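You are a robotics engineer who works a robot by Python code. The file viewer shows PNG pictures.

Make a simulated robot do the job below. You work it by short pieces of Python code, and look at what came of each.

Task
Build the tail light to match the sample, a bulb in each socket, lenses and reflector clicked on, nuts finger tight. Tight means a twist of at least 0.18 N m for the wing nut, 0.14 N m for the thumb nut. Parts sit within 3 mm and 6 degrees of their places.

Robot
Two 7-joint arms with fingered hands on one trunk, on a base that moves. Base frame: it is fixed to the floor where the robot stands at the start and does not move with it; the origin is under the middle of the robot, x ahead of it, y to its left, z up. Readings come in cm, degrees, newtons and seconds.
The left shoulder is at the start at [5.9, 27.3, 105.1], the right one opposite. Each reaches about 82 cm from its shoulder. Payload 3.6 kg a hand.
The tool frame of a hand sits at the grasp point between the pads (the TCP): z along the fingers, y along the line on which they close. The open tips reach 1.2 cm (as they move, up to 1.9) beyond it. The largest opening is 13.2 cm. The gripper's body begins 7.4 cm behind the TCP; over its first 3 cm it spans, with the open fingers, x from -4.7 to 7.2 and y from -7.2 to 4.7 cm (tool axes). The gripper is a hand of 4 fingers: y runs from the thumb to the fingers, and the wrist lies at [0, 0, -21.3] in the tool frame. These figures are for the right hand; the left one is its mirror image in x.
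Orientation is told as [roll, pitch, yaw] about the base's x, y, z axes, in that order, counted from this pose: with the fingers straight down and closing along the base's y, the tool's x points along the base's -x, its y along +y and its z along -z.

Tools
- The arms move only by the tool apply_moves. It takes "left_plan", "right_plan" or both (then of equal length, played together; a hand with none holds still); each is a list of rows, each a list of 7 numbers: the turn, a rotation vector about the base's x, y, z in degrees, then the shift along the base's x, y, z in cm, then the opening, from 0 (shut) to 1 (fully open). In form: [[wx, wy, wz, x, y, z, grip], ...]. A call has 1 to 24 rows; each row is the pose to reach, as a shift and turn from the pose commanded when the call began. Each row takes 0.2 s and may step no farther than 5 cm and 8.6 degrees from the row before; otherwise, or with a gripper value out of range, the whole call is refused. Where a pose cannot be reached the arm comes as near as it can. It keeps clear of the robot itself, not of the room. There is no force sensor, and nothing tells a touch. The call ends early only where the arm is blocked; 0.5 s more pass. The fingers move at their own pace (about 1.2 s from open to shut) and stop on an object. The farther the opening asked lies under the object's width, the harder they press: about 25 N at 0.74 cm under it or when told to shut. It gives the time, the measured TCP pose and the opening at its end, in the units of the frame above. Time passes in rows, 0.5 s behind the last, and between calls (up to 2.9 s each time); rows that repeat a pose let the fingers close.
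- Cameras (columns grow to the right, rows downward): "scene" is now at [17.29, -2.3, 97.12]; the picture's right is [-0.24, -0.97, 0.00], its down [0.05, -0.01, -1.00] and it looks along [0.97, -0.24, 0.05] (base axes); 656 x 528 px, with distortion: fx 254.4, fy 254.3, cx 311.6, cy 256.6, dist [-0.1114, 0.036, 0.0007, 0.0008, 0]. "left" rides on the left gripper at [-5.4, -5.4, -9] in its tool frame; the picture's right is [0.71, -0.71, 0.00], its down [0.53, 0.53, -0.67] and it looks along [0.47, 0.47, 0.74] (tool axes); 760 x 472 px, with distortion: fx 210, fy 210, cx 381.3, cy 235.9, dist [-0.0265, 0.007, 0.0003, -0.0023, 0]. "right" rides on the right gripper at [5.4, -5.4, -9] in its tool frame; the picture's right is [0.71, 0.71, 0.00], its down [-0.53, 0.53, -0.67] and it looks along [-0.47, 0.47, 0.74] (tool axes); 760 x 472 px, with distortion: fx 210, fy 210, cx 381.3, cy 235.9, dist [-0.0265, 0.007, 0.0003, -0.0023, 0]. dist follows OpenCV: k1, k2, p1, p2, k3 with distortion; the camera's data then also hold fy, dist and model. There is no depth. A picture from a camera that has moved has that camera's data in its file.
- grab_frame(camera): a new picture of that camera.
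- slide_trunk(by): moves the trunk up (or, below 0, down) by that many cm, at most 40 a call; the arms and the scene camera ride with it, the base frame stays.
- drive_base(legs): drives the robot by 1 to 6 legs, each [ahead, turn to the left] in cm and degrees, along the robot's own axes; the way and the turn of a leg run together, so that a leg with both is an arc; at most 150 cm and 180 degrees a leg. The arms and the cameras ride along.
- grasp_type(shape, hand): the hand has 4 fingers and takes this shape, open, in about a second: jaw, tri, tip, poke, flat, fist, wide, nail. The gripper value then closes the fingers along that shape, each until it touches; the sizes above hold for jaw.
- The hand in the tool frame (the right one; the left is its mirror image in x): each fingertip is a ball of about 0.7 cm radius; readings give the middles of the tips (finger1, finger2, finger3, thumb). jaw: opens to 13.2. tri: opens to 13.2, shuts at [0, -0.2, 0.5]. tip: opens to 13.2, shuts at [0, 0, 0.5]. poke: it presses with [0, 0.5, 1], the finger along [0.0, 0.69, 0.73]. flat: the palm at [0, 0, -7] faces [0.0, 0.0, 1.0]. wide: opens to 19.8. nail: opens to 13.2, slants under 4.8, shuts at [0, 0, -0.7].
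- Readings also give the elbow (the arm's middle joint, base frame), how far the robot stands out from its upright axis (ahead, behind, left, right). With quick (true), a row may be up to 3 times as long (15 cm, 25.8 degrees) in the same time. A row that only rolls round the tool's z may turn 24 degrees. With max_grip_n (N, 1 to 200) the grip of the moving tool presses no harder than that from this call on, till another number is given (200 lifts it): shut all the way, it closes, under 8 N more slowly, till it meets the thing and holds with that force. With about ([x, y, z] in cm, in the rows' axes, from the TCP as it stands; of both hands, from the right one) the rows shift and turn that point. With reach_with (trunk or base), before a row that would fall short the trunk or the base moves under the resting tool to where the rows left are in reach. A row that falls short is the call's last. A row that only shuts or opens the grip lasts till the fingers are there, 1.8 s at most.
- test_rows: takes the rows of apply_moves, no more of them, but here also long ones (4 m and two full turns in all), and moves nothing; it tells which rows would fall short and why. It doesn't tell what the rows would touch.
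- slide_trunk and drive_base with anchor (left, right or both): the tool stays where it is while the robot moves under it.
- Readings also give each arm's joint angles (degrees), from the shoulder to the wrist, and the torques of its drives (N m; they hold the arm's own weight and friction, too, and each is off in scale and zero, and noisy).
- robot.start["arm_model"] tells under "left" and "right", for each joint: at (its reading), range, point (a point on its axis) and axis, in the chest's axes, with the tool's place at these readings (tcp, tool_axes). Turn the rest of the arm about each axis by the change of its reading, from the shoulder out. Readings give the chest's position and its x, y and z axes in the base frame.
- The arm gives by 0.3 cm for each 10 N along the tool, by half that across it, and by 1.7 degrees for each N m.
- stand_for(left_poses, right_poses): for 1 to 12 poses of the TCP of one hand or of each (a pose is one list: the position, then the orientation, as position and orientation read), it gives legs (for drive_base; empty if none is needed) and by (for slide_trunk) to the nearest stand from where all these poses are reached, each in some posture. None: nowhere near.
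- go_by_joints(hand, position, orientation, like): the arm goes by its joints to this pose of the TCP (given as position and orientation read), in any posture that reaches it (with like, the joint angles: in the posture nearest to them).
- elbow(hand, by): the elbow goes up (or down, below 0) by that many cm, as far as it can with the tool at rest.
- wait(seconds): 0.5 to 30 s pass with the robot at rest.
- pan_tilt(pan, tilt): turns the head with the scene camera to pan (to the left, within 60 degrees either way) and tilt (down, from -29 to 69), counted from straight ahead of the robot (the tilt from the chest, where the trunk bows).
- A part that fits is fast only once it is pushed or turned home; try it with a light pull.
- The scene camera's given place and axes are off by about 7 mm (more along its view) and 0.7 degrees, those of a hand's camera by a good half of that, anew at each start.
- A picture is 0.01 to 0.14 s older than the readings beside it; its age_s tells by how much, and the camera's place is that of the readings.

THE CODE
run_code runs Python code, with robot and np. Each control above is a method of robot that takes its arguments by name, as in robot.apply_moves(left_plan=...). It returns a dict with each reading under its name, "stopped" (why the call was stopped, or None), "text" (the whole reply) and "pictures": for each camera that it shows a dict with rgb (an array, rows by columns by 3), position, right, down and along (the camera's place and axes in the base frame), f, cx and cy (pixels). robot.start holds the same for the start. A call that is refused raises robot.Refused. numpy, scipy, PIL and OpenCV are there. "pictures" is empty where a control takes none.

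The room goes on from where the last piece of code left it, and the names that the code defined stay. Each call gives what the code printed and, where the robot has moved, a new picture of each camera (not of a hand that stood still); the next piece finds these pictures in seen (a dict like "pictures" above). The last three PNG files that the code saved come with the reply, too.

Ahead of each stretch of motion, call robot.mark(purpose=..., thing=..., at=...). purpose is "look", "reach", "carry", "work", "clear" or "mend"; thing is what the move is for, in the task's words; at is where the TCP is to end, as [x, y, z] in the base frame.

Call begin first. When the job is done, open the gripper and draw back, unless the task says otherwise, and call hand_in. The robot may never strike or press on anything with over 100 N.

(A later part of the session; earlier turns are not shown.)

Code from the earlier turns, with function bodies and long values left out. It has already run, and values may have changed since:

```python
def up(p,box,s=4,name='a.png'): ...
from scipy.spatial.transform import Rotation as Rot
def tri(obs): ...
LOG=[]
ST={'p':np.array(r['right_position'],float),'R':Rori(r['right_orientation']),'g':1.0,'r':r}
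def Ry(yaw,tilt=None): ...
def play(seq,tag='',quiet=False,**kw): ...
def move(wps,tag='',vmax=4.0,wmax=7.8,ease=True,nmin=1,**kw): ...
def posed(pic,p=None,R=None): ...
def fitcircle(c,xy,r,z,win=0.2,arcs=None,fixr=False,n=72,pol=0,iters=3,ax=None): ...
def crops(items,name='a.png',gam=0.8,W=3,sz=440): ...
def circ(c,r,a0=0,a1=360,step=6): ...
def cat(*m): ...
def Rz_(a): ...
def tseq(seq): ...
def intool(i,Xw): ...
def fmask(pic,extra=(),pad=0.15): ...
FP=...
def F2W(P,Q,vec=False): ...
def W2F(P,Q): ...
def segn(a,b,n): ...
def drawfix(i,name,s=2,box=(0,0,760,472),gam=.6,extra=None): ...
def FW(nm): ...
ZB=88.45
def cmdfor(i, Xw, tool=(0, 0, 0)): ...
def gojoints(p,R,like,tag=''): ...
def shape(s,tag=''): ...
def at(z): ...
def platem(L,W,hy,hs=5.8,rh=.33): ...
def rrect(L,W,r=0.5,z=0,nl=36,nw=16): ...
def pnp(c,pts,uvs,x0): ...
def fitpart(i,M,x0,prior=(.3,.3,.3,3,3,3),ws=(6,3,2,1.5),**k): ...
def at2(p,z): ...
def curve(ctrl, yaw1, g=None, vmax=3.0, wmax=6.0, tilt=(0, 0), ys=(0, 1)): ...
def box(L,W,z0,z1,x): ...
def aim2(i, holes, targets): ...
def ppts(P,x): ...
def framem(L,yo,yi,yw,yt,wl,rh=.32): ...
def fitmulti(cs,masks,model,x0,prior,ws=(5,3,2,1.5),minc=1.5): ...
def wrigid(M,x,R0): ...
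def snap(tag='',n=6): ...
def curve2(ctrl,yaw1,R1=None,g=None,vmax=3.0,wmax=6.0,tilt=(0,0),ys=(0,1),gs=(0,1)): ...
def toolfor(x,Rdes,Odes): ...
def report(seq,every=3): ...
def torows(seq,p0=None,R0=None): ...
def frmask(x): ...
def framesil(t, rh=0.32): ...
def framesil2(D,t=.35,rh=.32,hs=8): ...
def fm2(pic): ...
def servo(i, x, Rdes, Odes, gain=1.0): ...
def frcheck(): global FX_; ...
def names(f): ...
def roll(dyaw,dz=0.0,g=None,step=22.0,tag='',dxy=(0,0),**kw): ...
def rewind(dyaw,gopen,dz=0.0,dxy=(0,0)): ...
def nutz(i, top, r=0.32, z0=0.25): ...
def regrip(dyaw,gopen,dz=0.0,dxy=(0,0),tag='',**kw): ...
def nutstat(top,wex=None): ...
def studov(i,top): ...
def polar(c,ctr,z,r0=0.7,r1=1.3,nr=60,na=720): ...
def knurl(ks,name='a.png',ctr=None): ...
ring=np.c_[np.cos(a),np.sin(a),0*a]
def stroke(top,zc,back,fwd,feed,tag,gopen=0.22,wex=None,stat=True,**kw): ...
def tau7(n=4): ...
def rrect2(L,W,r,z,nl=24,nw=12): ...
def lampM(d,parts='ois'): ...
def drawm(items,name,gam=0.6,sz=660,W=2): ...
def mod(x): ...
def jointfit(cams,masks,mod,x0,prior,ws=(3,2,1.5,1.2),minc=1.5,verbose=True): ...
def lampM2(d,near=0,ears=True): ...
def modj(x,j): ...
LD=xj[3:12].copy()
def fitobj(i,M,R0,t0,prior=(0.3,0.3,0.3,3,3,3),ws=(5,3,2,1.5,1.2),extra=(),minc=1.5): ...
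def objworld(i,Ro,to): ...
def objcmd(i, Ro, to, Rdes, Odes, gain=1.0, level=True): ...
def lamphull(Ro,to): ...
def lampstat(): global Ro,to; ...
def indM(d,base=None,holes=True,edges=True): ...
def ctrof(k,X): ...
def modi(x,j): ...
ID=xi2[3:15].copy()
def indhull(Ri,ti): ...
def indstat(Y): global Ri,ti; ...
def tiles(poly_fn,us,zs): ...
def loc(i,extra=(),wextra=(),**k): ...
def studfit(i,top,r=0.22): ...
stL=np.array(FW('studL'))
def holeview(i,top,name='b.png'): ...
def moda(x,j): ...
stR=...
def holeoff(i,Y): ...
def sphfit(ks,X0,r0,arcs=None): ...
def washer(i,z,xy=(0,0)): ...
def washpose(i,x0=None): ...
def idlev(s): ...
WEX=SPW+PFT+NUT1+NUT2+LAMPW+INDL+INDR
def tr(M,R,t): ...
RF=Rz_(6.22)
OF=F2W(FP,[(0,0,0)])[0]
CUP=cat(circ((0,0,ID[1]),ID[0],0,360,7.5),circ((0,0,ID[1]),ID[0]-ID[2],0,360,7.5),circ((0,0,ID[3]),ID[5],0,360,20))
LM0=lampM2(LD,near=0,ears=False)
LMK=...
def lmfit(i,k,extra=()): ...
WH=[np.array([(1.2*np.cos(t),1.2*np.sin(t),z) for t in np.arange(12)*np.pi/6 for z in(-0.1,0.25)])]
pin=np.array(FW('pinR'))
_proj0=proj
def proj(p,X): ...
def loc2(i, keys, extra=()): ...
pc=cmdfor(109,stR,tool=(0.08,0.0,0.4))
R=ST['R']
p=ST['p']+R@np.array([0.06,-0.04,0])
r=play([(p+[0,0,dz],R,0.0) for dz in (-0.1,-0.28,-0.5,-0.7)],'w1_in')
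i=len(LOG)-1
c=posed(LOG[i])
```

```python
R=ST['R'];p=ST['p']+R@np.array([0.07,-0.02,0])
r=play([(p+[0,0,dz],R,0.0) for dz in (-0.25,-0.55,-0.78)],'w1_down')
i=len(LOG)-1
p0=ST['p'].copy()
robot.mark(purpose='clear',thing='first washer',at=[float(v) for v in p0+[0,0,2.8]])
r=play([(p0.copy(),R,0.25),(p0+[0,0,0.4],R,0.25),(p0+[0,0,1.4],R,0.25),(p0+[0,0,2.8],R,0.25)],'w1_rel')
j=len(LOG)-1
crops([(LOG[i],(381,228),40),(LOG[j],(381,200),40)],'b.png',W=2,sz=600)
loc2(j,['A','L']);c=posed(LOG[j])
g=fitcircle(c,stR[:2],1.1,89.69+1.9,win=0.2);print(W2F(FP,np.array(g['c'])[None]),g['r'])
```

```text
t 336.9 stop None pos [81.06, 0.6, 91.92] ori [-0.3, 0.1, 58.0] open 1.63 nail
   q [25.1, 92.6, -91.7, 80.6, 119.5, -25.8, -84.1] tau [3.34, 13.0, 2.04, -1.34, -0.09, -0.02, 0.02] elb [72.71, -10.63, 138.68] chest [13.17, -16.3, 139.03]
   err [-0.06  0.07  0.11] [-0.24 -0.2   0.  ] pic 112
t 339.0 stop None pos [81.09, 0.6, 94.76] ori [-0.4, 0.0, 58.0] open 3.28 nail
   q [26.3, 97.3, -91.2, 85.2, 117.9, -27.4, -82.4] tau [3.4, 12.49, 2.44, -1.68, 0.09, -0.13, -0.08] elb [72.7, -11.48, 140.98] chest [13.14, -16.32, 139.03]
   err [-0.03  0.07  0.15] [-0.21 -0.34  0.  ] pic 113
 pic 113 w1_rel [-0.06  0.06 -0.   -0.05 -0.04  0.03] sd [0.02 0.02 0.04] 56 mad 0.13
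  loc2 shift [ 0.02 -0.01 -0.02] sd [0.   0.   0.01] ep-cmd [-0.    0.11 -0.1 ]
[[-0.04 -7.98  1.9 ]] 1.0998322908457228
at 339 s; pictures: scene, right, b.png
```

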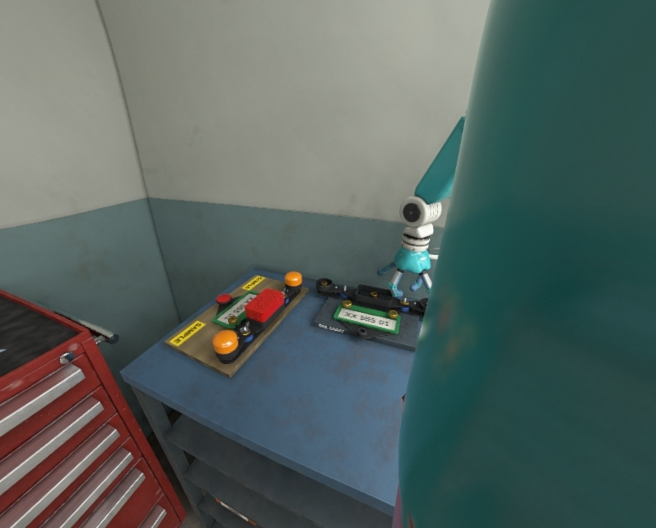

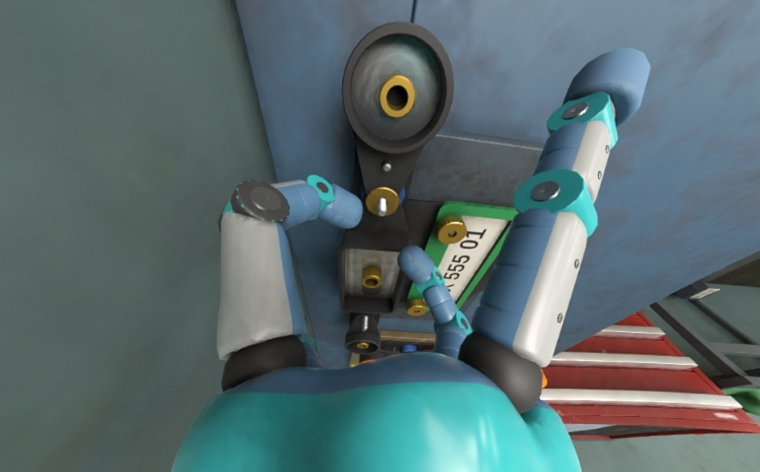

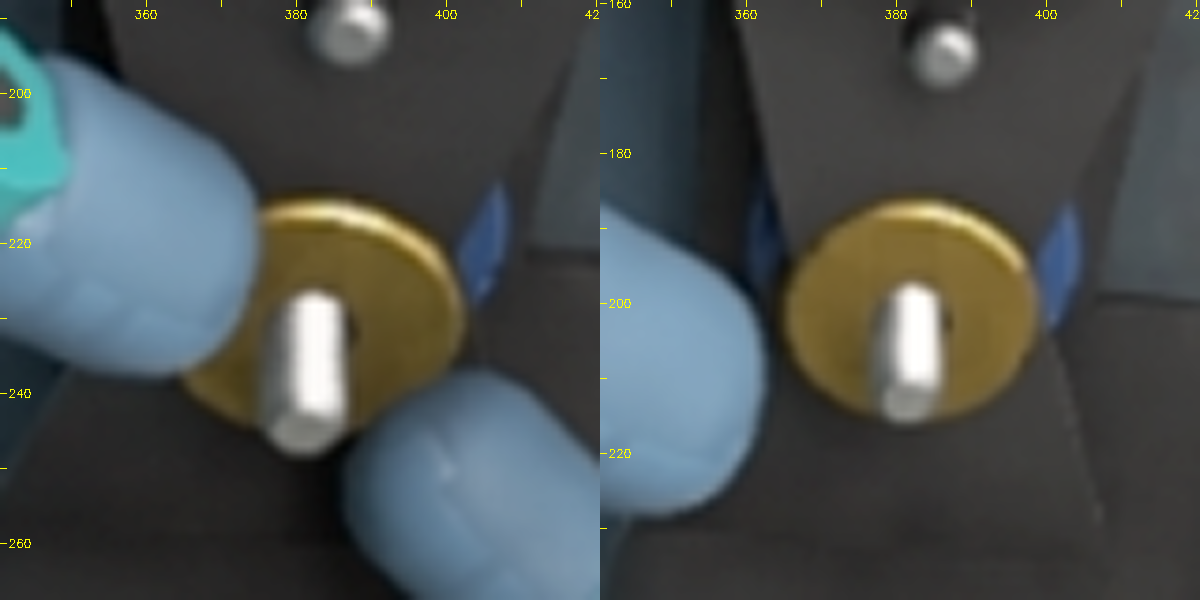

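```python
p0=ST['p'].copy();R0=ST['R'].copy()
pt=np.array([67.2,-57.8,91.5])
s2=curve2([p0+np.array([-5,-1,5]),np.array([60,-12,98]),np.array([63,-48,98]),pt+np.array([0,0,4]),pt],80-58,R1=Ry(80),g=0.25,vmax=4.2,wmax=7,ys=(0.1,0.8))
report(s2,3)
assert tseq(s2) and len(s2)<=24
robot.mark(purpose='reach',thing='second washer',at=[67.2,-57.8,88.5])
r=play(s2,'w2_hover',max_grip_n=5)
i=len(LOG)-1;print(r['right_fingertips'])
zt=intool(i,[67.2,-57.8,88.6]);print(zt)
f,g=washer(i,zt[2],zt[:2])
up(LOG[i],(290,140,470,280),6,'a.png')
```

```text
rows 17 test True maxstep [ 6.  8.  7. 15. 38.  7. 33.] wall [43.8 46.6] ikerr 0.01
[[  27.  100.  -93.   90.  113.  -26.  -77.    0.   73.  -12.  142.]
 [  23.  110. -100.  116.   66.  -14.  -36.    0.   72.  -15.  147.]
 [  17.  111. -117.  125.  -33.  -16.   48.    0.   72.  -17.  148.]
 [   2.  100. -126.  118.  -68.  -37.   73.    0.   73.  -18.  142.]
 [ -15.   83. -130.   99.  -76.  -56.   81.    0.   72.  -22.  134.]
 [ -32.   63. -128.   64.  -78.  -65.   95.    0.   66.  -31.  127.]
 [ -34.   59. -128.   56.  -78.  -64.   99.    0.   65.  -32.  126.]]
t 343.1 stop None pos [67.17, -57.73, 91.76] ori [0.3, 0.0, 80.1] open 3.33 nail
   q [-36.6, 59.7, -120.6, 55.4, -83.4, -60.7, 99.1] tau [-9.67, 10.81, -3.71, 0.57, 0.12, 0.04, -0.07] elb [65.05, -33.11, 127.56] chest [13.22, -16.32, 139.52]
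   err [-0.03  0.07  0.26] [0.05 0.3  0.1 ] pic 114
[[9.54, 0.0, -0.89], [-0.04, 2.33, -0.64], [-9.62, 0.01, -0.85], [0.02, -2.26, -0.7]]
[ 0.04 -0.01  2.91]
  washer hole [-0.   -0.03  2.91] 0.341 rim [ 0.02 -0.07  2.91] 1.102
at 343 s; pictures: scene, right, a.png
```

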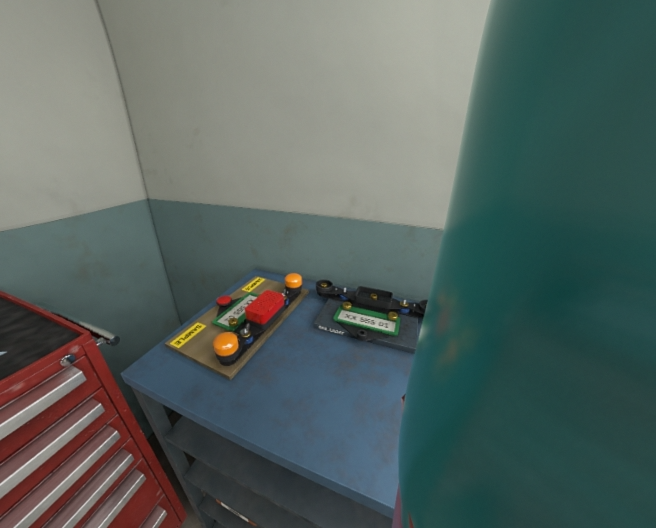

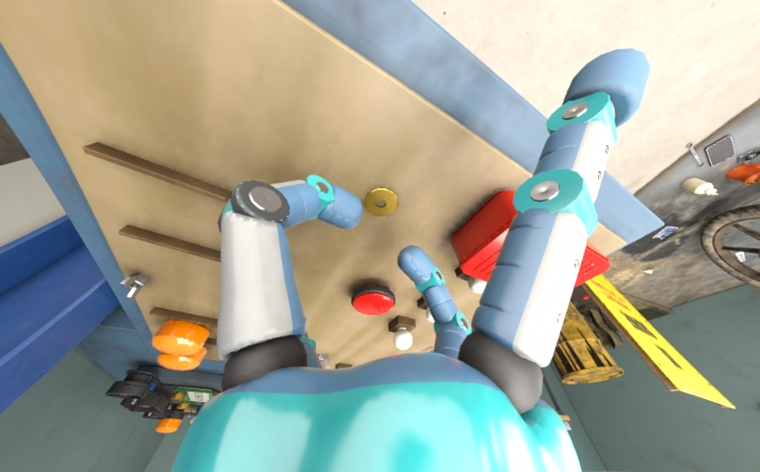

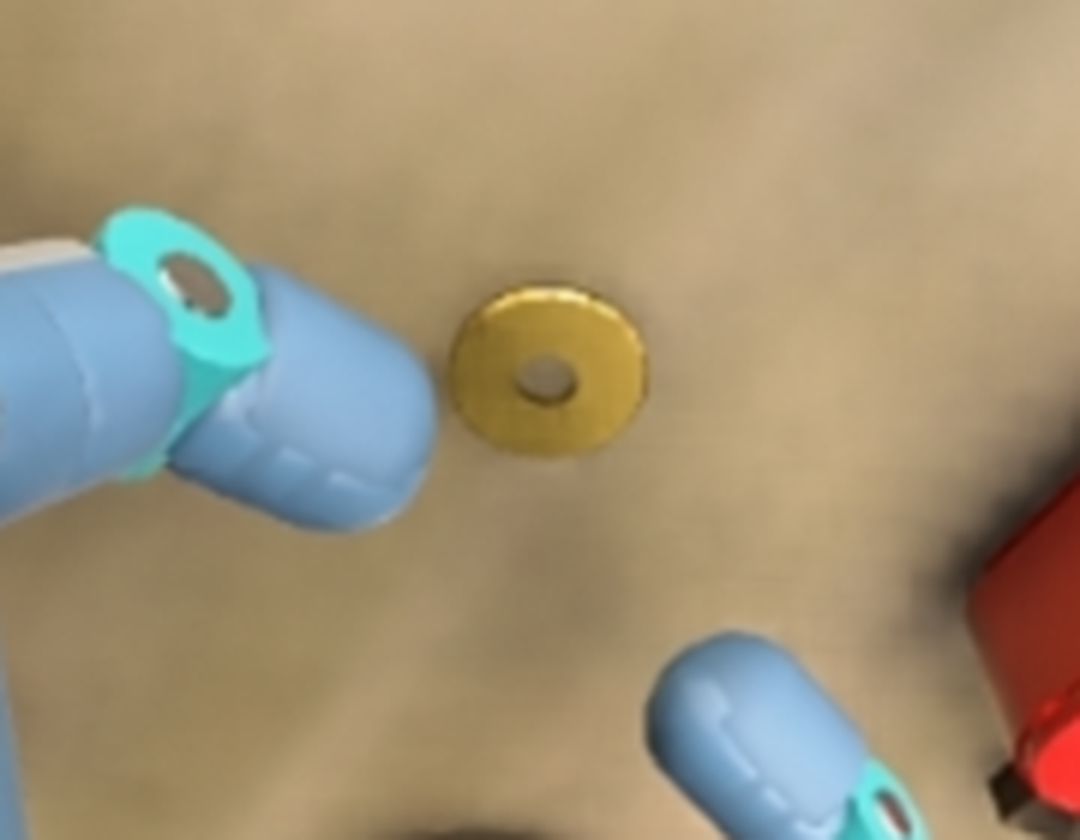

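```python
R=ST['R'].copy();p=ST['p']+R@np.array([-0.02,-0.02,0]);p[2]=88.42
seq=[(np.r_[p[:2],z],R,0.25) for z in (90.5,89.5,88.85)]+[(p,R,0.25)]+[(p.copy(),R,0.0) for k in range(4)]
r=play(seq,'w2_pinch',max_grip_n=5)
i=len(LOG)-1;print(r['right_fingertips'])
f,g=washer(i,0.0)
up(LOG[i],(290,160,470,300),6,'a.png')
```

```text
t 345.5 stop None pos [67.1, -57.9, 88.74] ori [0.2, 0.1, 80.2] open 1.69 nail
   q [-36.0, 54.9, -121.6, 48.1, -82.5, -58.9, 102.6] tau [-8.97, 8.53, -3.02, 0.16, 0.06, 0.18, -0.01] elb [63.0, -33.76, 125.21] chest [13.21, -16.4, 139.3]
   err [-0.12 -0.12  0.32] [-0.06  0.21  0.2 ] pic 115
[[9.52, 0.01, -0.86], [0.03, 1.5, -0.79], [-9.48, 0.03, -0.84], [-0.05, -1.52, -0.69]]
  washer hole [-0.09  0.04  0.  ] 0.341 rim [-0.07 -0.01  0.  ] 1.114
at 345 s; pictures: scene, right, a.png
```

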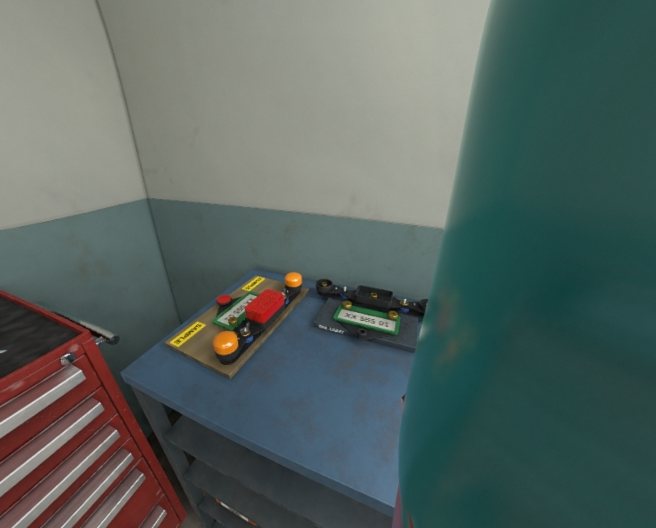

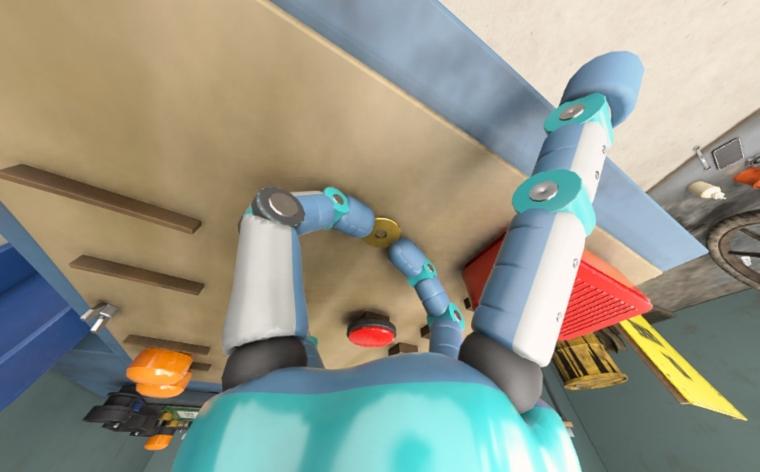

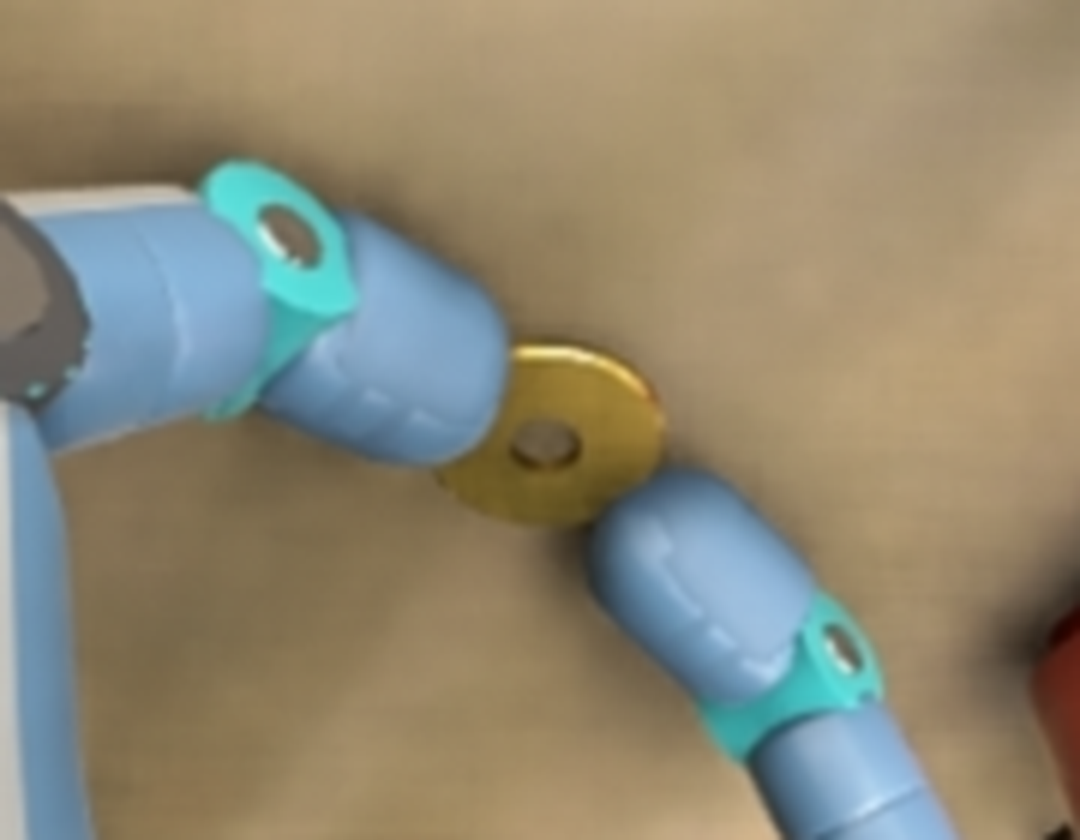

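```python
p0=ST['p'].copy();R=ST['R'].copy()
robot.mark(purpose='carry',thing='second washer',at=[float(stL[0]),float(stL[1]),91.8])
r=play([(p0+[0,0,dz],R,0.0) for dz in (0.3,1.0,1.8,2.6,3.4)],'w2_lift',max_grip_n=4)
i=len(LOG)-1;xw=washpose(i,np.array([-0.08,0.02,0,0,0]))
if abs(xw[4])<15 and abs(xw[2])<0.3 and r['right_opening']>1.2:
    p0=ST['p'].copy()
    p1=stL+np.array([0,0,1.35]);R1=Ry(58)
    s2=curve2([p0+np.array([-1,2,6]),np.array([56,-25,98]),np.array([60,8,99]),p1+np.array([-1,0,4.5]),p1],58-80,R1=R1,g=0.0,vmax=3.8,wmax=6,ys=(0.1,0.8))
    report(s2,4);print(idlev(s2[-1]),[s[0].round(1).tolist() for s in s2[-5:]])
    assert tseq(s2) and len(s2)<=24
    r=play(s2,'w2_over')
    i=len(LOG)-1
    loc2(i,['B','N1'],WH);drawfix(i,'b.png',s=2)
    xw=washpose(i,np.array([-0.08,0.02,0,0,0]));print(intool(i,stL))
```

```text
t 346.9 stop None pos [67.19, -57.9, 92.17] ori [0.2, 0.0, 80.2] open 1.62 nail
   q [-36.4, 60.6, -121.6, 56.9, -82.7, -61.5, 98.2] tau [-9.66, 10.39, -4.09, 0.36, 0.04, -0.08, 0.0] elb [65.0, -32.61, 127.47] chest [13.23, -16.41, 139.3]
   err [-0.03 -0.12  0.35] [0.03 0.2  0.2 ] pic 116
  mad/inl/n [(0.18, 0.83, 63)]
  washer [-0.17  0.07  0.11  1.38  3.32] sd [0.05 0.06 0.09 0.73 0.8 ]
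rows 23 test True maxstep [ 6.  7.  2. 13. 19.  5. 14.] wall [45.4 48.2] ikerr 0.01
[[ -34.   64. -122.   65.  -82.  -61.   94.    0.   67.  -31.  129.]
 [ -18.   87. -121.  106.  -74.  -51.   74.    0.   72.  -22.  137.]
 [   1.  103. -117.  128.  -50.  -33.   55.    0.   72.  -17.  144.]
 [  25.  109. -109.  132.   13.  -24.   10.    0.   72.  -15.  147.]
 [  42.  102. -102.  117.   70.  -30.  -31.    0.   72.  -12.  145.]
 [  48.   87.  -97.   82.  105.  -40.  -62.    0.   71.   -5.  140.]
 [  44.   78.  -93.   62.  116.  -44.  -77.    0.   70.   -2.  135.]]
[48.6, 35.8] [[70.8, 8.2, 97.7], [73.0, 11.2, 97.4], [75.5, 13.9, 96.8], [78.3, 16.0, 95.5], [79.4, 16.4, 94.2]]
t 352.2 stop None pos [79.46, 16.31, 94.38] ori [0.1, -0.4, 57.8] open 1.63 nail
   q [41.4, 79.3, -88.8, 63.6, 112.8, -44.2, -75.5] tau [7.24, 11.17, 3.24, -1.76, 0.07, -0.15, -0.08] elb [70.45, -3.15, 135.46] chest [13.13, -16.24, 139.45]
   err [ 0.08 -0.1   0.22] [ 0.39 -0.13 -0.2 ] pic 117
 pic 117 w2_over [ 0.05 -0.04  0.06 -0.01  0.05  0.05] sd [0.02 0.02 0.03] 75 mad 0.24
  loc2 shift [ 0.01  0.01 -0.05] sd [0.01 0.01 0.01] ep-cmd [ 0.14 -0.07  0.03]
  mad/inl/n [(0.19, 0.76, 58)]
  washer [-0.11  0.02  0.08  2.66 -3.73] sd [0.04 0.04 0.07 1.2  0.81]
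[0.02 0.15 1.38]
at 352 s; pictures: scene, right, b.png, a.png
```

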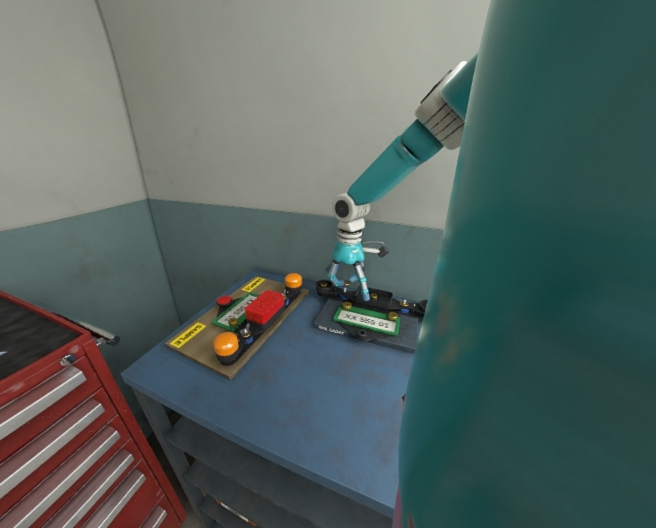

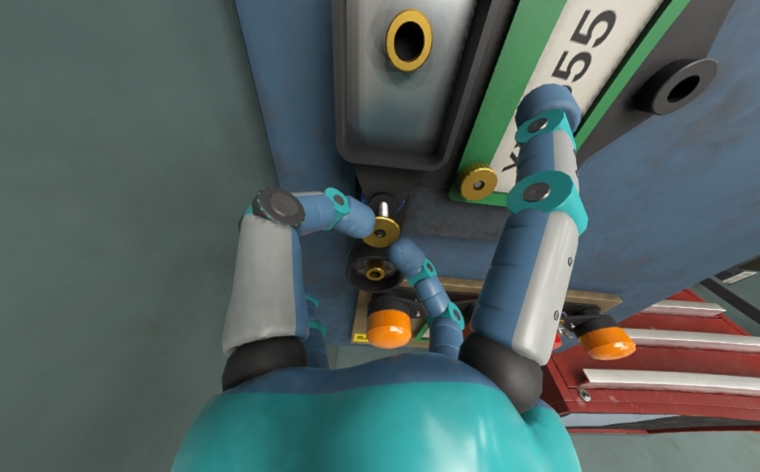

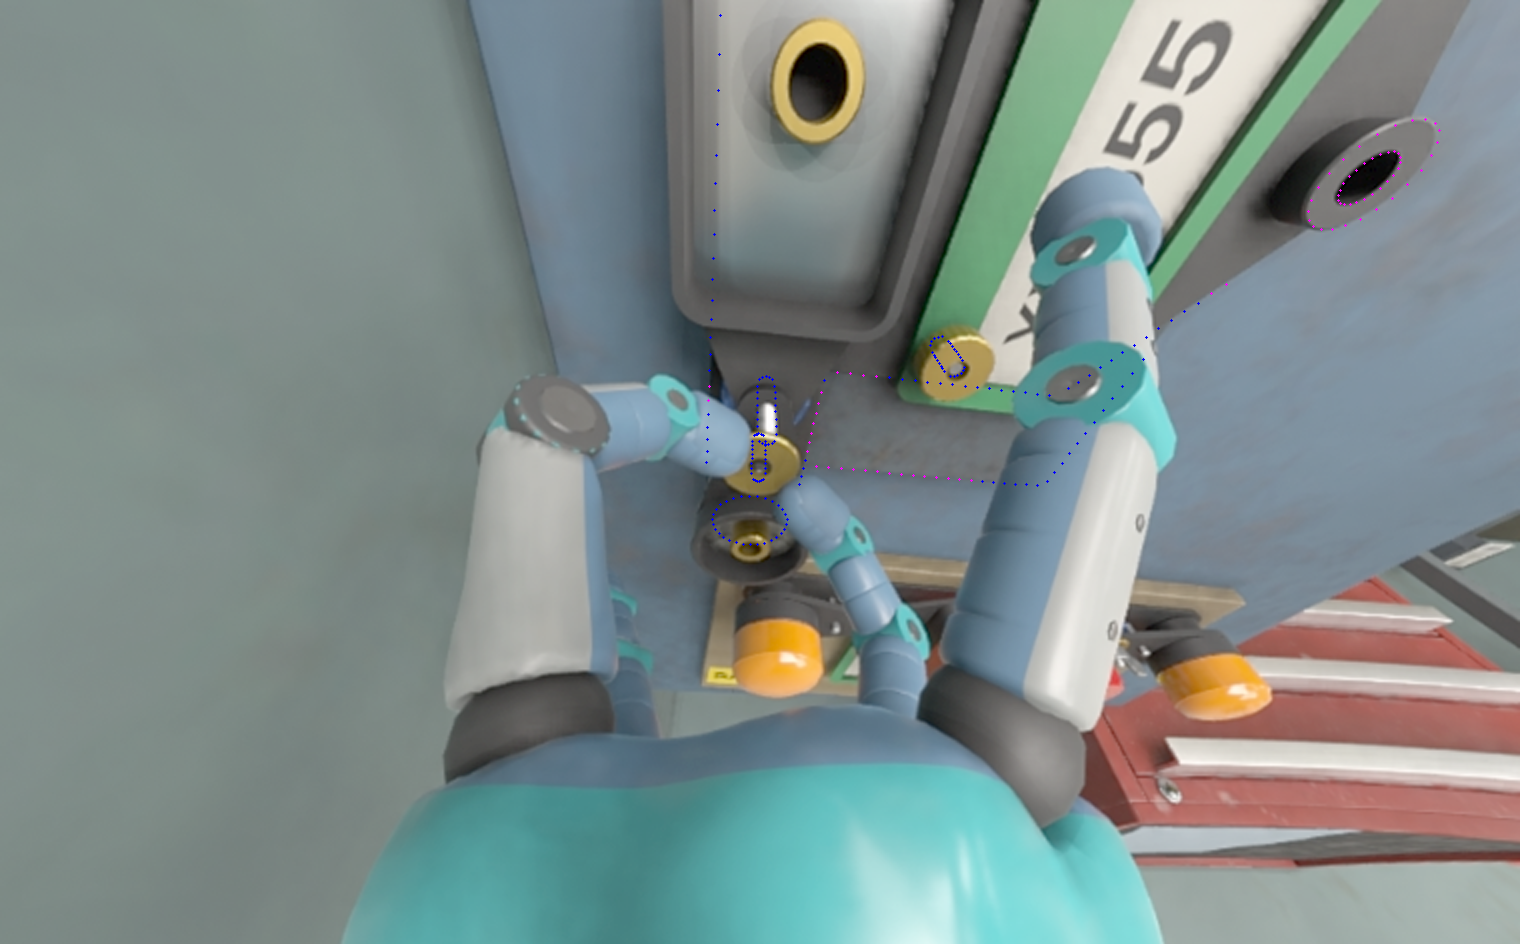

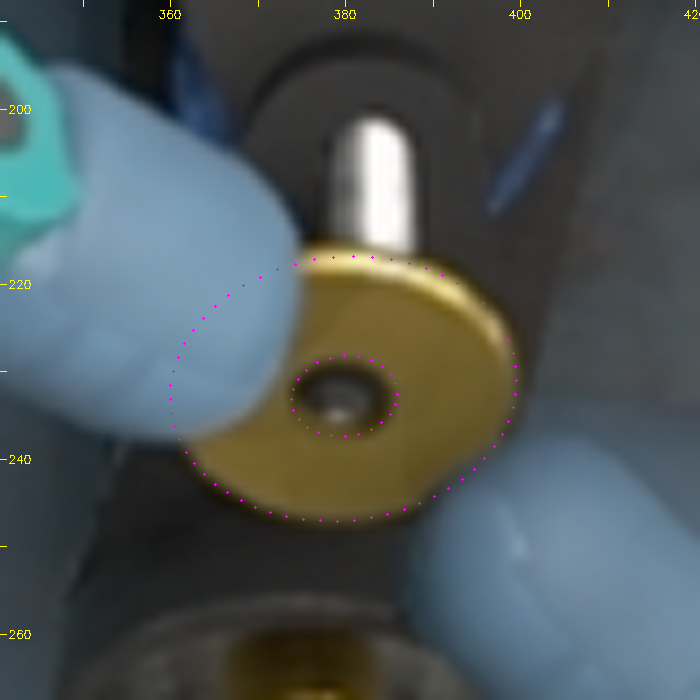

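```python
hw=np.array([-0.11,0.0,0.0])
loc2(117,['L','N1'],WH);print(intool(117,stL))
pc=cmdfor(117,stL,tool=(hw[0],hw[1],0.4));R=ST['R']
pc[:2]=ST['p'][:2]+0.85*(pc[:2]-ST['p'][:2])
r=move([(pc,R,0.0)],'w2_near',vmax=0.45)
i=len(LOG)-1
loc2(i,['L','N1'],WH);t=intool(i,stL);print(t)
c=posed(LOG[i])
crops([(LOG[i],(381,222),24,[proj(c,stL[None]-[0,0,z]+0.3*ring) for z in (0.1,1.35)])],'a.png',W=1,sz=600)
d=t-hw;d[2]=0
if np.linalg.norm(d)<0.13 and t[2]>0.25:
    p=ST['p']+R@(0.7*d);D=t[2]+0.28
    r=play([(p+[0,0,-D*f],R,0.0) for f in (0.14,0.4,0.7,1.0)],'w2_in')
    i=len(LOG)-1
    loc2(i,['L','N1'],WH);print(intool(i,stL),r['right_fingertips'])
    crops([(LOG[i],(381,228),30,[proj(posed(LOG[i]),stL[None]+0.22*ring)])],'b.png',W=1,sz=600)
```

```text
pic 117 w2_over [ 0.05 -0.04  0.06 -0.01  0.05  0.05] sd [0.02 0.02 0.03] 75 mad 0.23
  loc2 shift [ 0.04  0.02 -0.  ] sd [0.   0.   0.01] ep-cmd [ 0.17 -0.06  0.08]
[0.04 0.17 1.43]
t 353.4 stop None pos [79.21, 16.27, 93.38] ori [0.2, -0.1, 57.9] open 1.59 nail
   q [40.7, 77.6, -88.6, 61.9, 112.8, -43.9, -75.7] tau [7.76, 11.28, 3.04, -1.46, -0.01, -0.05, 0.0] elb [70.08, -2.65, 134.75] chest [13.14, -16.23, 139.42]
   err [ 0.02 -0.12  0.25] [ 0.19  0.12 -0.1 ] pic 118
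 pic 118 w2_near [ 0.02  0.03 -0.03  0.04  0.01  0.  ] sd [0.02 0.02 0.03] 70 mad 0.21
  loc2 shift [ 0.03  0.01 -0.01] sd [0.   0.   0.01] ep-cmd [ 0.07  0.01 -0.03]
[-0.07 -0.09  0.29]
t 354.8 stop None pos [79.28, 16.4, 92.8] ori [0.2, -0.1, 57.9] open 1.47 nail
   q [40.1, 76.6, -88.3, 60.5, 113.1, -43.8, -76.4] tau [7.12, 12.03, 2.91, -1.44, -0.01, -0.07, -0.02] elb [70.15, -2.64, 134.29] chest [13.14, -16.24, 139.42]
   err [0.05 0.07 0.23] [ 0.19  0.12 -0.1 ] pic 119
 pic 119 w2_in [-0.04  0.03 -0.04  0.    0.04 -0.07] sd [0.02 0.02 0.03] 64 mad 0.24
  loc2 shift [0.05 0.03 0.01] sd [0.   0.   0.01] ep-cmd [ 0.04  0.11 -0.07]
[-0.04 -0.11 -0.32] [[8.24, 0.02, 0.04], [0.01, 1.34, -0.72], [-8.52, 0.0, -0.12], [-0.03, -1.45, -0.67]]
at 355 s; pictures: scene, right, a.png, b.png
```

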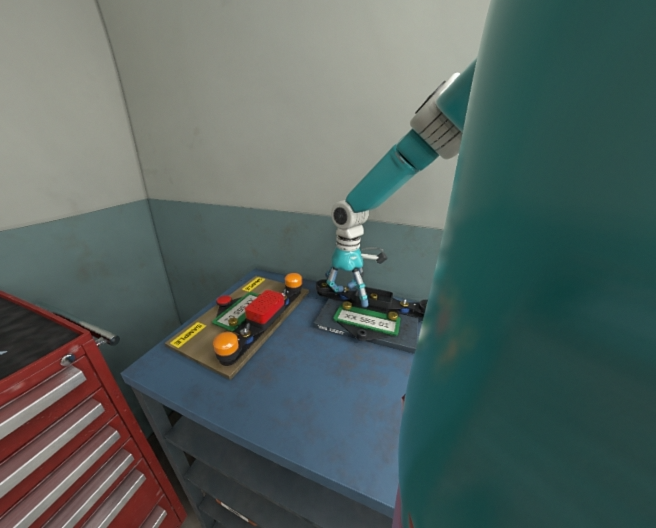

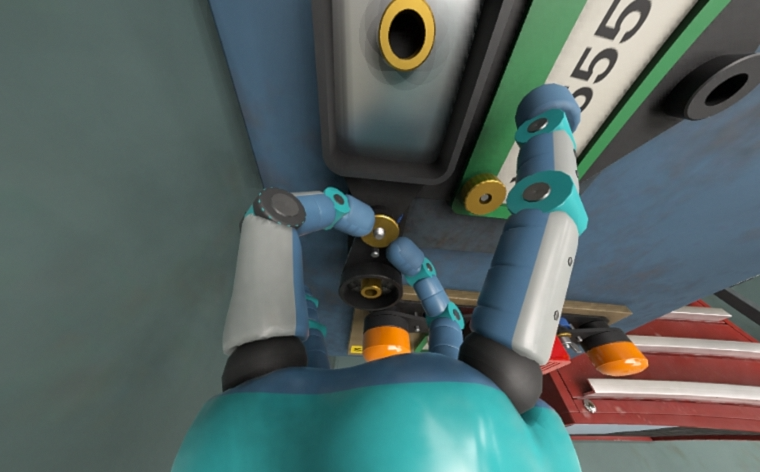

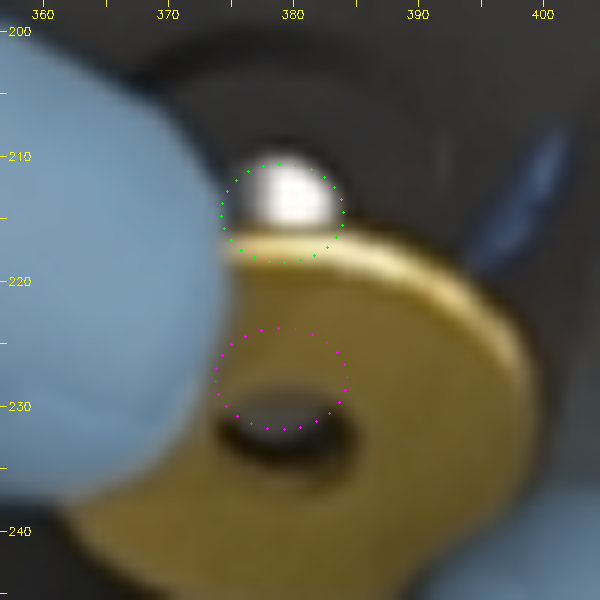

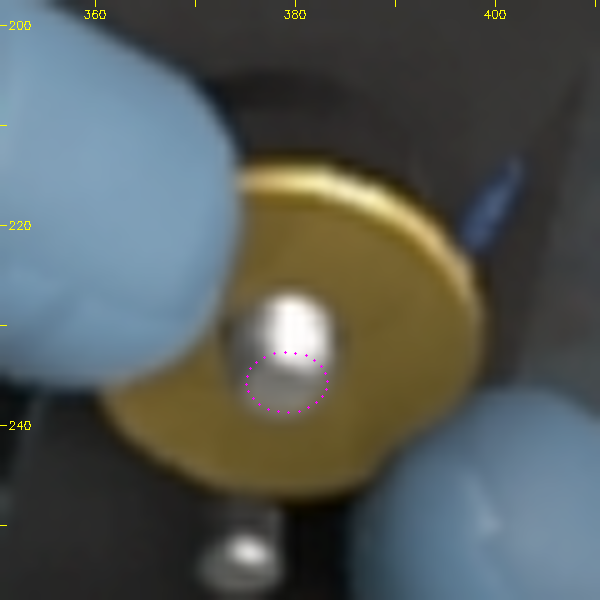

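```python
R=ST['R'];p=ST['p']+R@np.array([0.04,-0.06,0])
r=play([(p+[0,0,dz],R,0.0) for dz in (-0.25,-0.52,-0.72)],'w2_down')
i=len(LOG)-1
p0=ST['p'].copy()
robot.mark(purpose='clear',thing='second washer',at=[float(v) for v in p0+[0,0,2.8]])
r=play([(p0.copy(),R,0.25),(p0+[0,0,0.4],R,0.25),(p0+[0,0,1.4],R,0.25),(p0+[0,0,2.8],R,0.25)],'w2_rel')
j=len(LOG)-1
loc2(j,['L','N1']);c=posed(LOG[j])
for Z in (1.9,2.05):
    g=fitcircle(c,stL[:2],1.1,89.69+Z,win=0.2);print(W2F(FP,np.array(g['c'])[None]),g['r'])
crops([(LOG[i],(381,228),40),(LOG[j],(381,200),40,[proj(c,np.r_[stL[:2],89.69+Z][None]+1.1*ring) for Z in (1.9,)]+[studov(j,stL)])],'b.png',W=2,sz=600)
print(lmfit(j,'B'))
```

```text
t 355.9 stop None pos [79.24, 16.13, 92.01] ori [0.1, -0.2, 57.8] open 1.48 nail
   q [39.4, 75.6, -88.0, 59.3, 113.3, -43.4, -77.0] tau [5.93, 10.89, 2.32, -1.42, 0.06, -0.51, -0.07] elb [69.79, -2.16, 133.53] chest [13.14, -16.21, 139.42]
   err [-0.02 -0.14  0.16] [ 0.22 -0.02 -0.2 ] pic 120
t 358.0 stop None pos [79.29, 16.23, 94.91] ori [0.1, -0.2, 57.9] open 3.24 nail
   q [41.3, 80.2, -87.7, 65.0, 111.4, -45.0, -74.2] tau [7.64, 10.94, 3.52, -1.55, 0.1, -0.17, -0.07] elb [70.61, -3.3, 135.84] chest [13.14, -16.25, 139.42]
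   err [ 0.03 -0.04  0.26] [ 0.22 -0.02 -0.1 ] pic 121
 pic 121 w2_rel [ 0.01  0.07  0.07  0.05  0.03 -0.  ] sd [0.02 0.03 0.03] 51 mad 0.28
  loc2 shift [ 0.01  0.01 -0.02] sd [0.   0.   0.01] ep-cmd [0.05 0.11 0.07]
[[0.01 7.97 1.9 ]] 1.1052789366059665
[[0.02 7.87 2.05]] 1.0912544926092167
(array([-0.01, 14.07,  1.35]), array([0.01, 0.04, 0.03]))
at 358 s; pictures: scene, right, b.png
```

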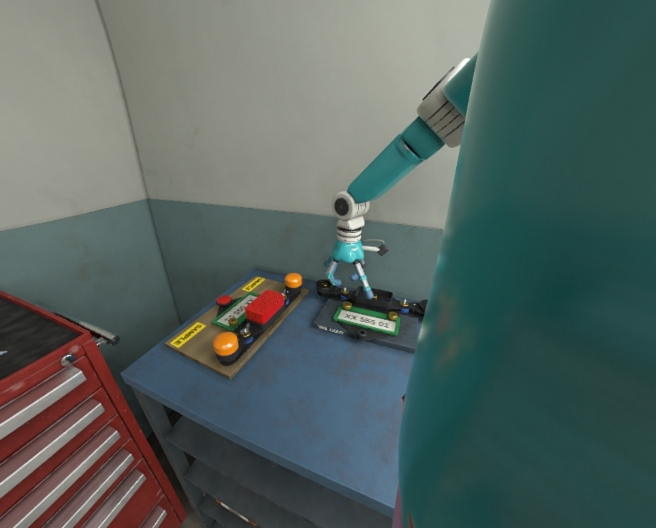

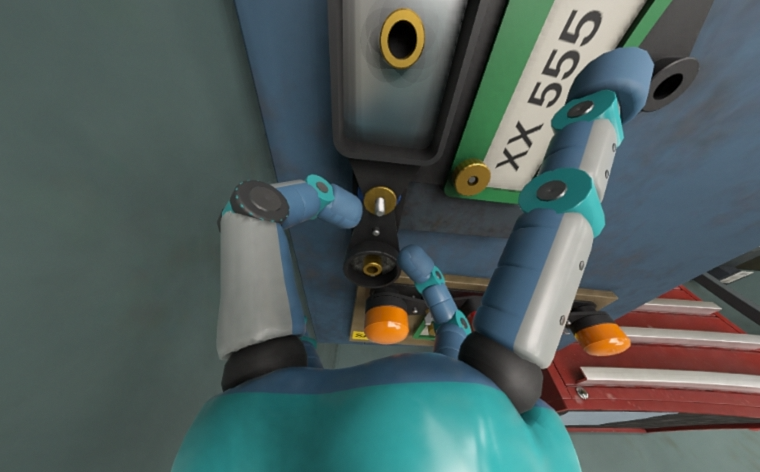

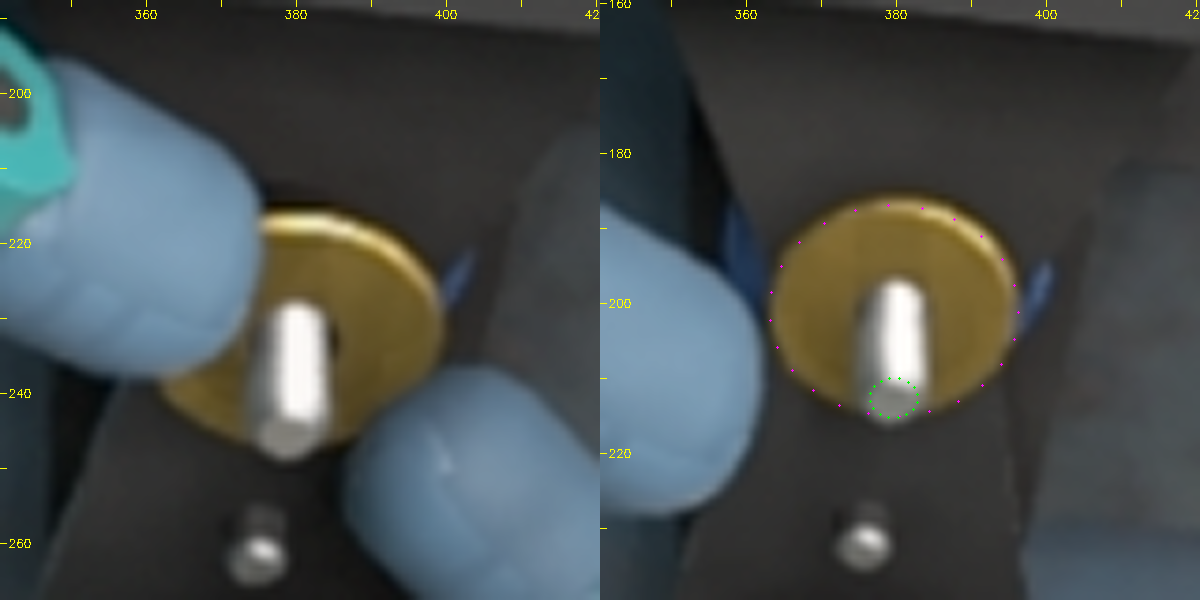

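```python
W1=np.array([58.6,-28.8,89.2]);W2=np.array([80.9,-38.5,89.2])
it=[(LOG[k],ctrof(k,W1),h) for k,h in ((95,45),(81,25),(82,28),(52,30),(53,36),(105,35))]+[(LOG[k],ctrof(k,W2),h) for k,h in ((88,50),(115,28),(44,45))]
crops(it,'a.png',gam=0.8)
```

```text
at 358 s; pictures: a.png
```

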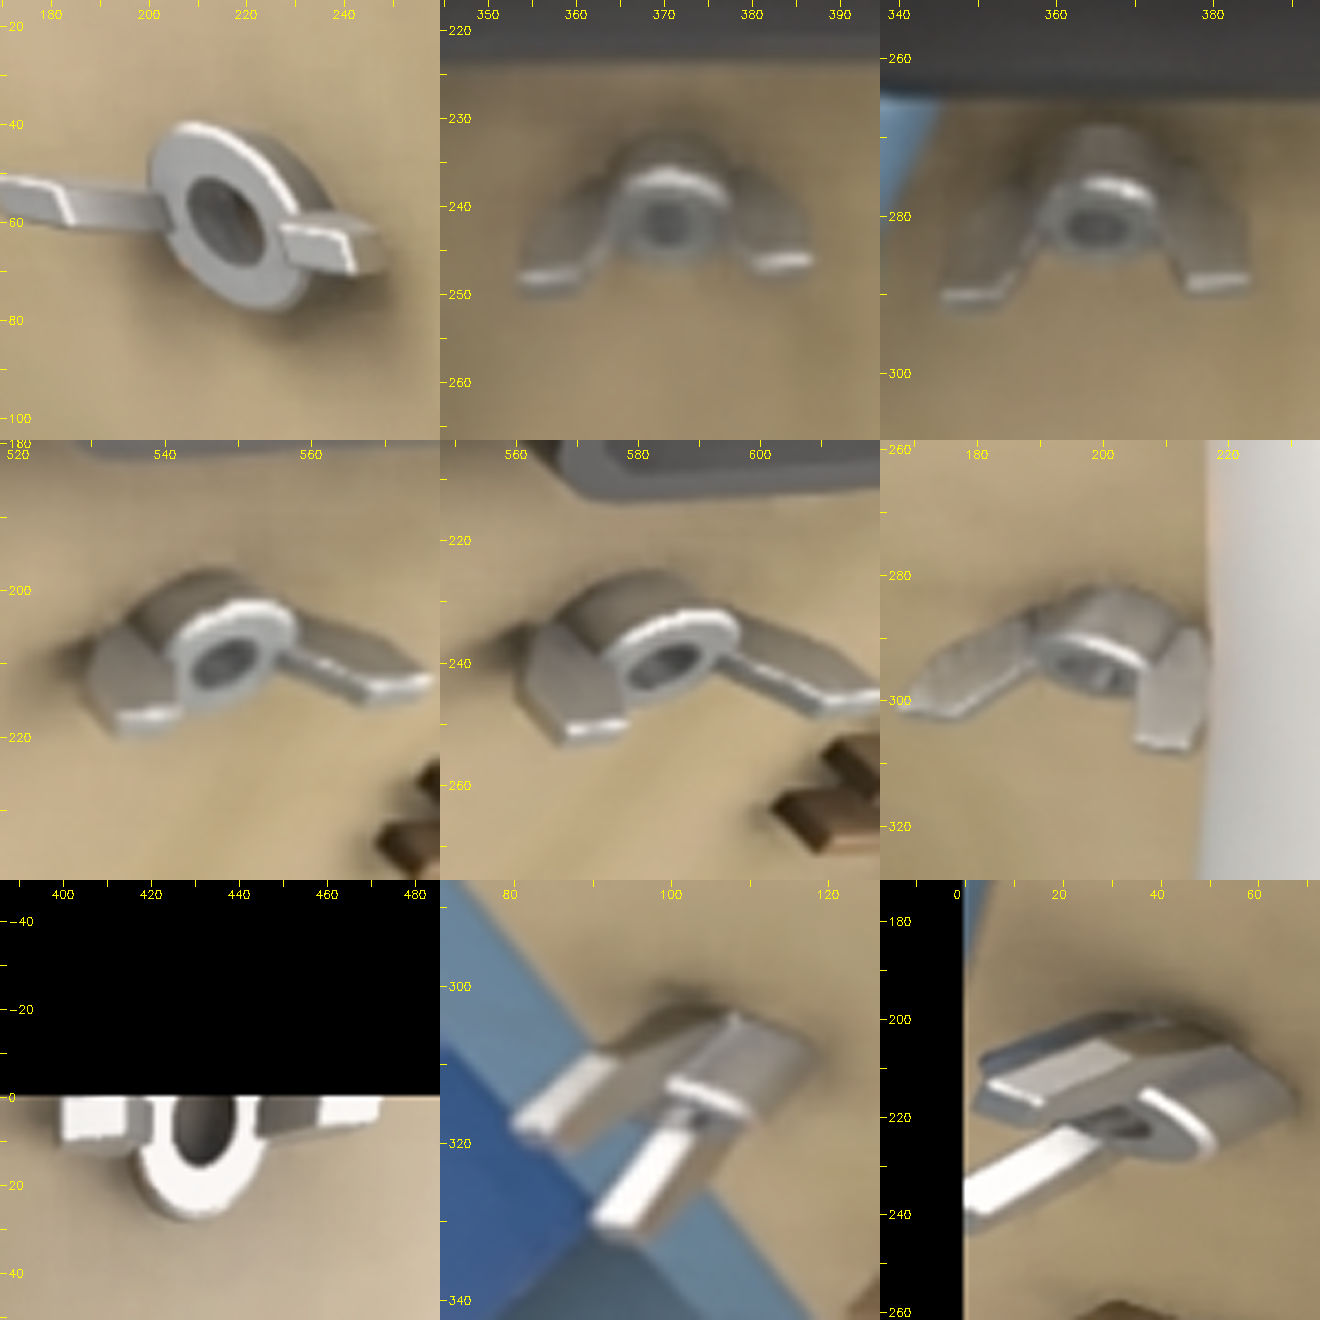

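```python
def T3(obs):
    o=tri([(posed(LOG[k]),uv) for k,uv in obs]);return o[0],np.abs(np.array(o[1])).max()
pts={'hole':[(95,(216.2,60)),(81,(370.6,241.8)),(82,(365.2,281.4)),(52,(548.2,210)),(53,(583.8,240.4)),(105,(198,295.3))],
 '+x wing inner top':[(95,(183.2,56.5)),(81,(360.2,248.4)),(82,(353.2,290.6)),(52,(541.3,217.2)),(53,(577.5,251.2)),(105,(176.5,301.7))],
 '+x wing outer top':[(81,(353.6,249)),(82,(345.5,290.8)),(52,(533.6,218.6)),(53,(568.2,252)),(105,(167.8,301))],
 '-x wing inner top':[(95,(228,64.5)),(81,(380,247)),(82,(376.5,289)),(52,(567.7,214.2)),(53,(609.5,246.8)),(105,(205.3,306.2))],
 '-x wing outer top':[(95,(241,66.3)),(81,(386.8,246.3)),(82,(384.6,288.4)),(52,(576.3,213)),(105,(213.6,307.4))],
 '+x wing knee':[(82,(347,281)),(52,(529.6,211.5)),(53,(560.2,243)),(105,(175,293.3))],
 '+x wing root':[(82,(354,274)),(52,(534.5,204)),(53,(565.5,233.5)),(105,(187.5,286.3))]}
Q={}
for k,v in pts.items():
    Q[k],e=T3(v);print(k,Q[k].round(2),round(e,1),'rel',(Q[k]-np.r_[Q['hole'][:2],ZB]).round(2))
a=Q['+x wing outer top']-Q['-x wing outer top'];print(np.degrees(np.arctan2(a[1],a[0])),np.linalg.norm(a))
c=posed(LOG[95]);g=fitcircle(c,Q['hole'][:2],0.68,Q['hole'][2],win=0.15);print(g['c'],g['r'])
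```

```text
hole [ 58.62 -28.8   89.23] 1.8 rel [0.   0.   0.78]
+x wing inner top [ 59.51 -28.64  90.  ] 2.1 rel [0.9  0.16 1.55]
+x wing outer top [ 60.09 -28.55  90.04] 0.5 rel [1.47 0.25 1.59]
-x wing inner top [ 57.74 -29.    90.  ] 2.2 rel [-0.88 -0.2   1.55]
-x wing outer top [ 57.16 -29.14  90.03] 1.6 rel [-1.45 -0.34  1.58]
+x wing knee [ 60.08 -28.61  89.31] 2.0 rel [1.46 0.19 0.86]
+x wing root [ 59.59 -28.96  88.79] 1.4 rel [ 0.97 -0.16  0.34]
11.58501297372715 2.9833610569950744
[ 58.5  -28.85  89.23] 0.6822409049449869
at 358 s; pictures: none, as the robot has not moved
```

```python
p0=ST['p'].copy();R0=ST['R'].copy()
pt=np.array([58.58,-28.82,93.8])
s2=curve2([p0+np.array([-4,-2,5]),np.array([62,2,98]),np.array([59,-24,97]),pt+np.array([0,0,1.5]),pt],101.6-58,R1=Ry(101.6),g=0.7,vmax=4.0,wmax=7,ys=(0.15,0.9),gs=(0.4,1))
report(s2,3);print([idlev(s) for s in s2[:5]])
assert tseq(s2) and len(s2)<=24
robot.mark(purpose='reach',thing='first wing nut',at=[58.58,-28.82,90.3])
r=play(s2,'',quiet=True)
r=shape('jaw','wn1_hover')
i=len(LOG)-1
def wingM():
    m=[circ((0,0,0.8),0.33,0,360,20),circ((0,0,0.8),0.66,25,156,13),circ((0,0,0.8),0.66,205,336,13)]
    for s in (1,-1):
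        for y in (0.15,-0.15): m.append(segn((s*0.95,y,1.58),(s*1.45,y,1.58),5))
        m.append(segn((s*1.5,-0.08,1.58),(s*1.5,0.08,1.58),3));m.append(segn((s*0.9,-0.08,1.58),(s*0.9,0.08,1.58),3))
    return cat(*m)
GM=wingM()
Rg=LOG[i]['eR'].T@Rz_(11.6);tg=intool(i,[58.58,-28.82,ZB])
Rg,tg=fitobj(i,GM,Rg,tg,prior=(0.3,0.3,0.05,0.2,0.2,5),ws=(3,2,1.5))
Rw,Ow=objworld(i,Rg,tg);print(Rot.from_matrix(Rw).as_rotvec(degrees=True),Ow)
drawm([(i,ctrof(i,W1),30,[GM[0]@Rw.T+Ow])],'a.png',W=1,sz=800,gam=0.9)
```

```text
rows 15 test True maxstep [ 6.  6.  3. 13. 17.  4. 11.] wall [43.9 46.7] ikerr 0.01
[[  42.   83.  -89.   71.  109.  -44.  -70.    0.   71.   -4.  137.]
 [  42.   97.  -96.  104.   87.  -34.  -49.    0.   72.   -9.  143.]
 [  33.  104. -100.  123.   54.  -27.  -28.    0.   72.  -13.  145.]
 [  17.  105. -104.  133.    6.  -27.    3.    0.   72.  -15.  145.]
 [  -2.   98. -108.  131.  -33.  -37.   19.    0.   73.  -17.  141.]
 [  -7.   92. -110.  125.  -42.  -41.   18.    0.   73.  -18.  138.]]
[[47.1, 34.4], [44.2, 31.5], [41.1, 29.2], [38.1, 27.2], [35.4, 25.4]]
t 362.3 stop None pos [58.46, -28.93, 93.83] ori [-0.1, -0.1, 101.4] open 13.07 jaw
   q [-5.6, 93.2, -111.9, 126.7, -43.4, -41.9, 19.0] tau [-2.49, 10.99, -2.41, 2.18, 0.03, -0.06, -0.03] elb [72.82, -18.27, 138.35] chest [13.25, -16.31, 138.86]
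[[7.33, 0.07, 0.49], [-0.04, 7.18, 0.52], [-7.27, 0.0, 0.53], [0.03, -7.14, 0.56]] pic 122
  mad/inl/n [(0.24, 0.79, 71)]
  obj t [ 0.04 -0.08  5.24] rot [ 0.01 -0.07  0.14] sd [0.03 0.03 0.06 0.2  0.23 0.32]
[ 0.07 -0.   11.46] [ 58.63 -28.87  88.47]
at 362 s; pictures: scene, right, a.png
```

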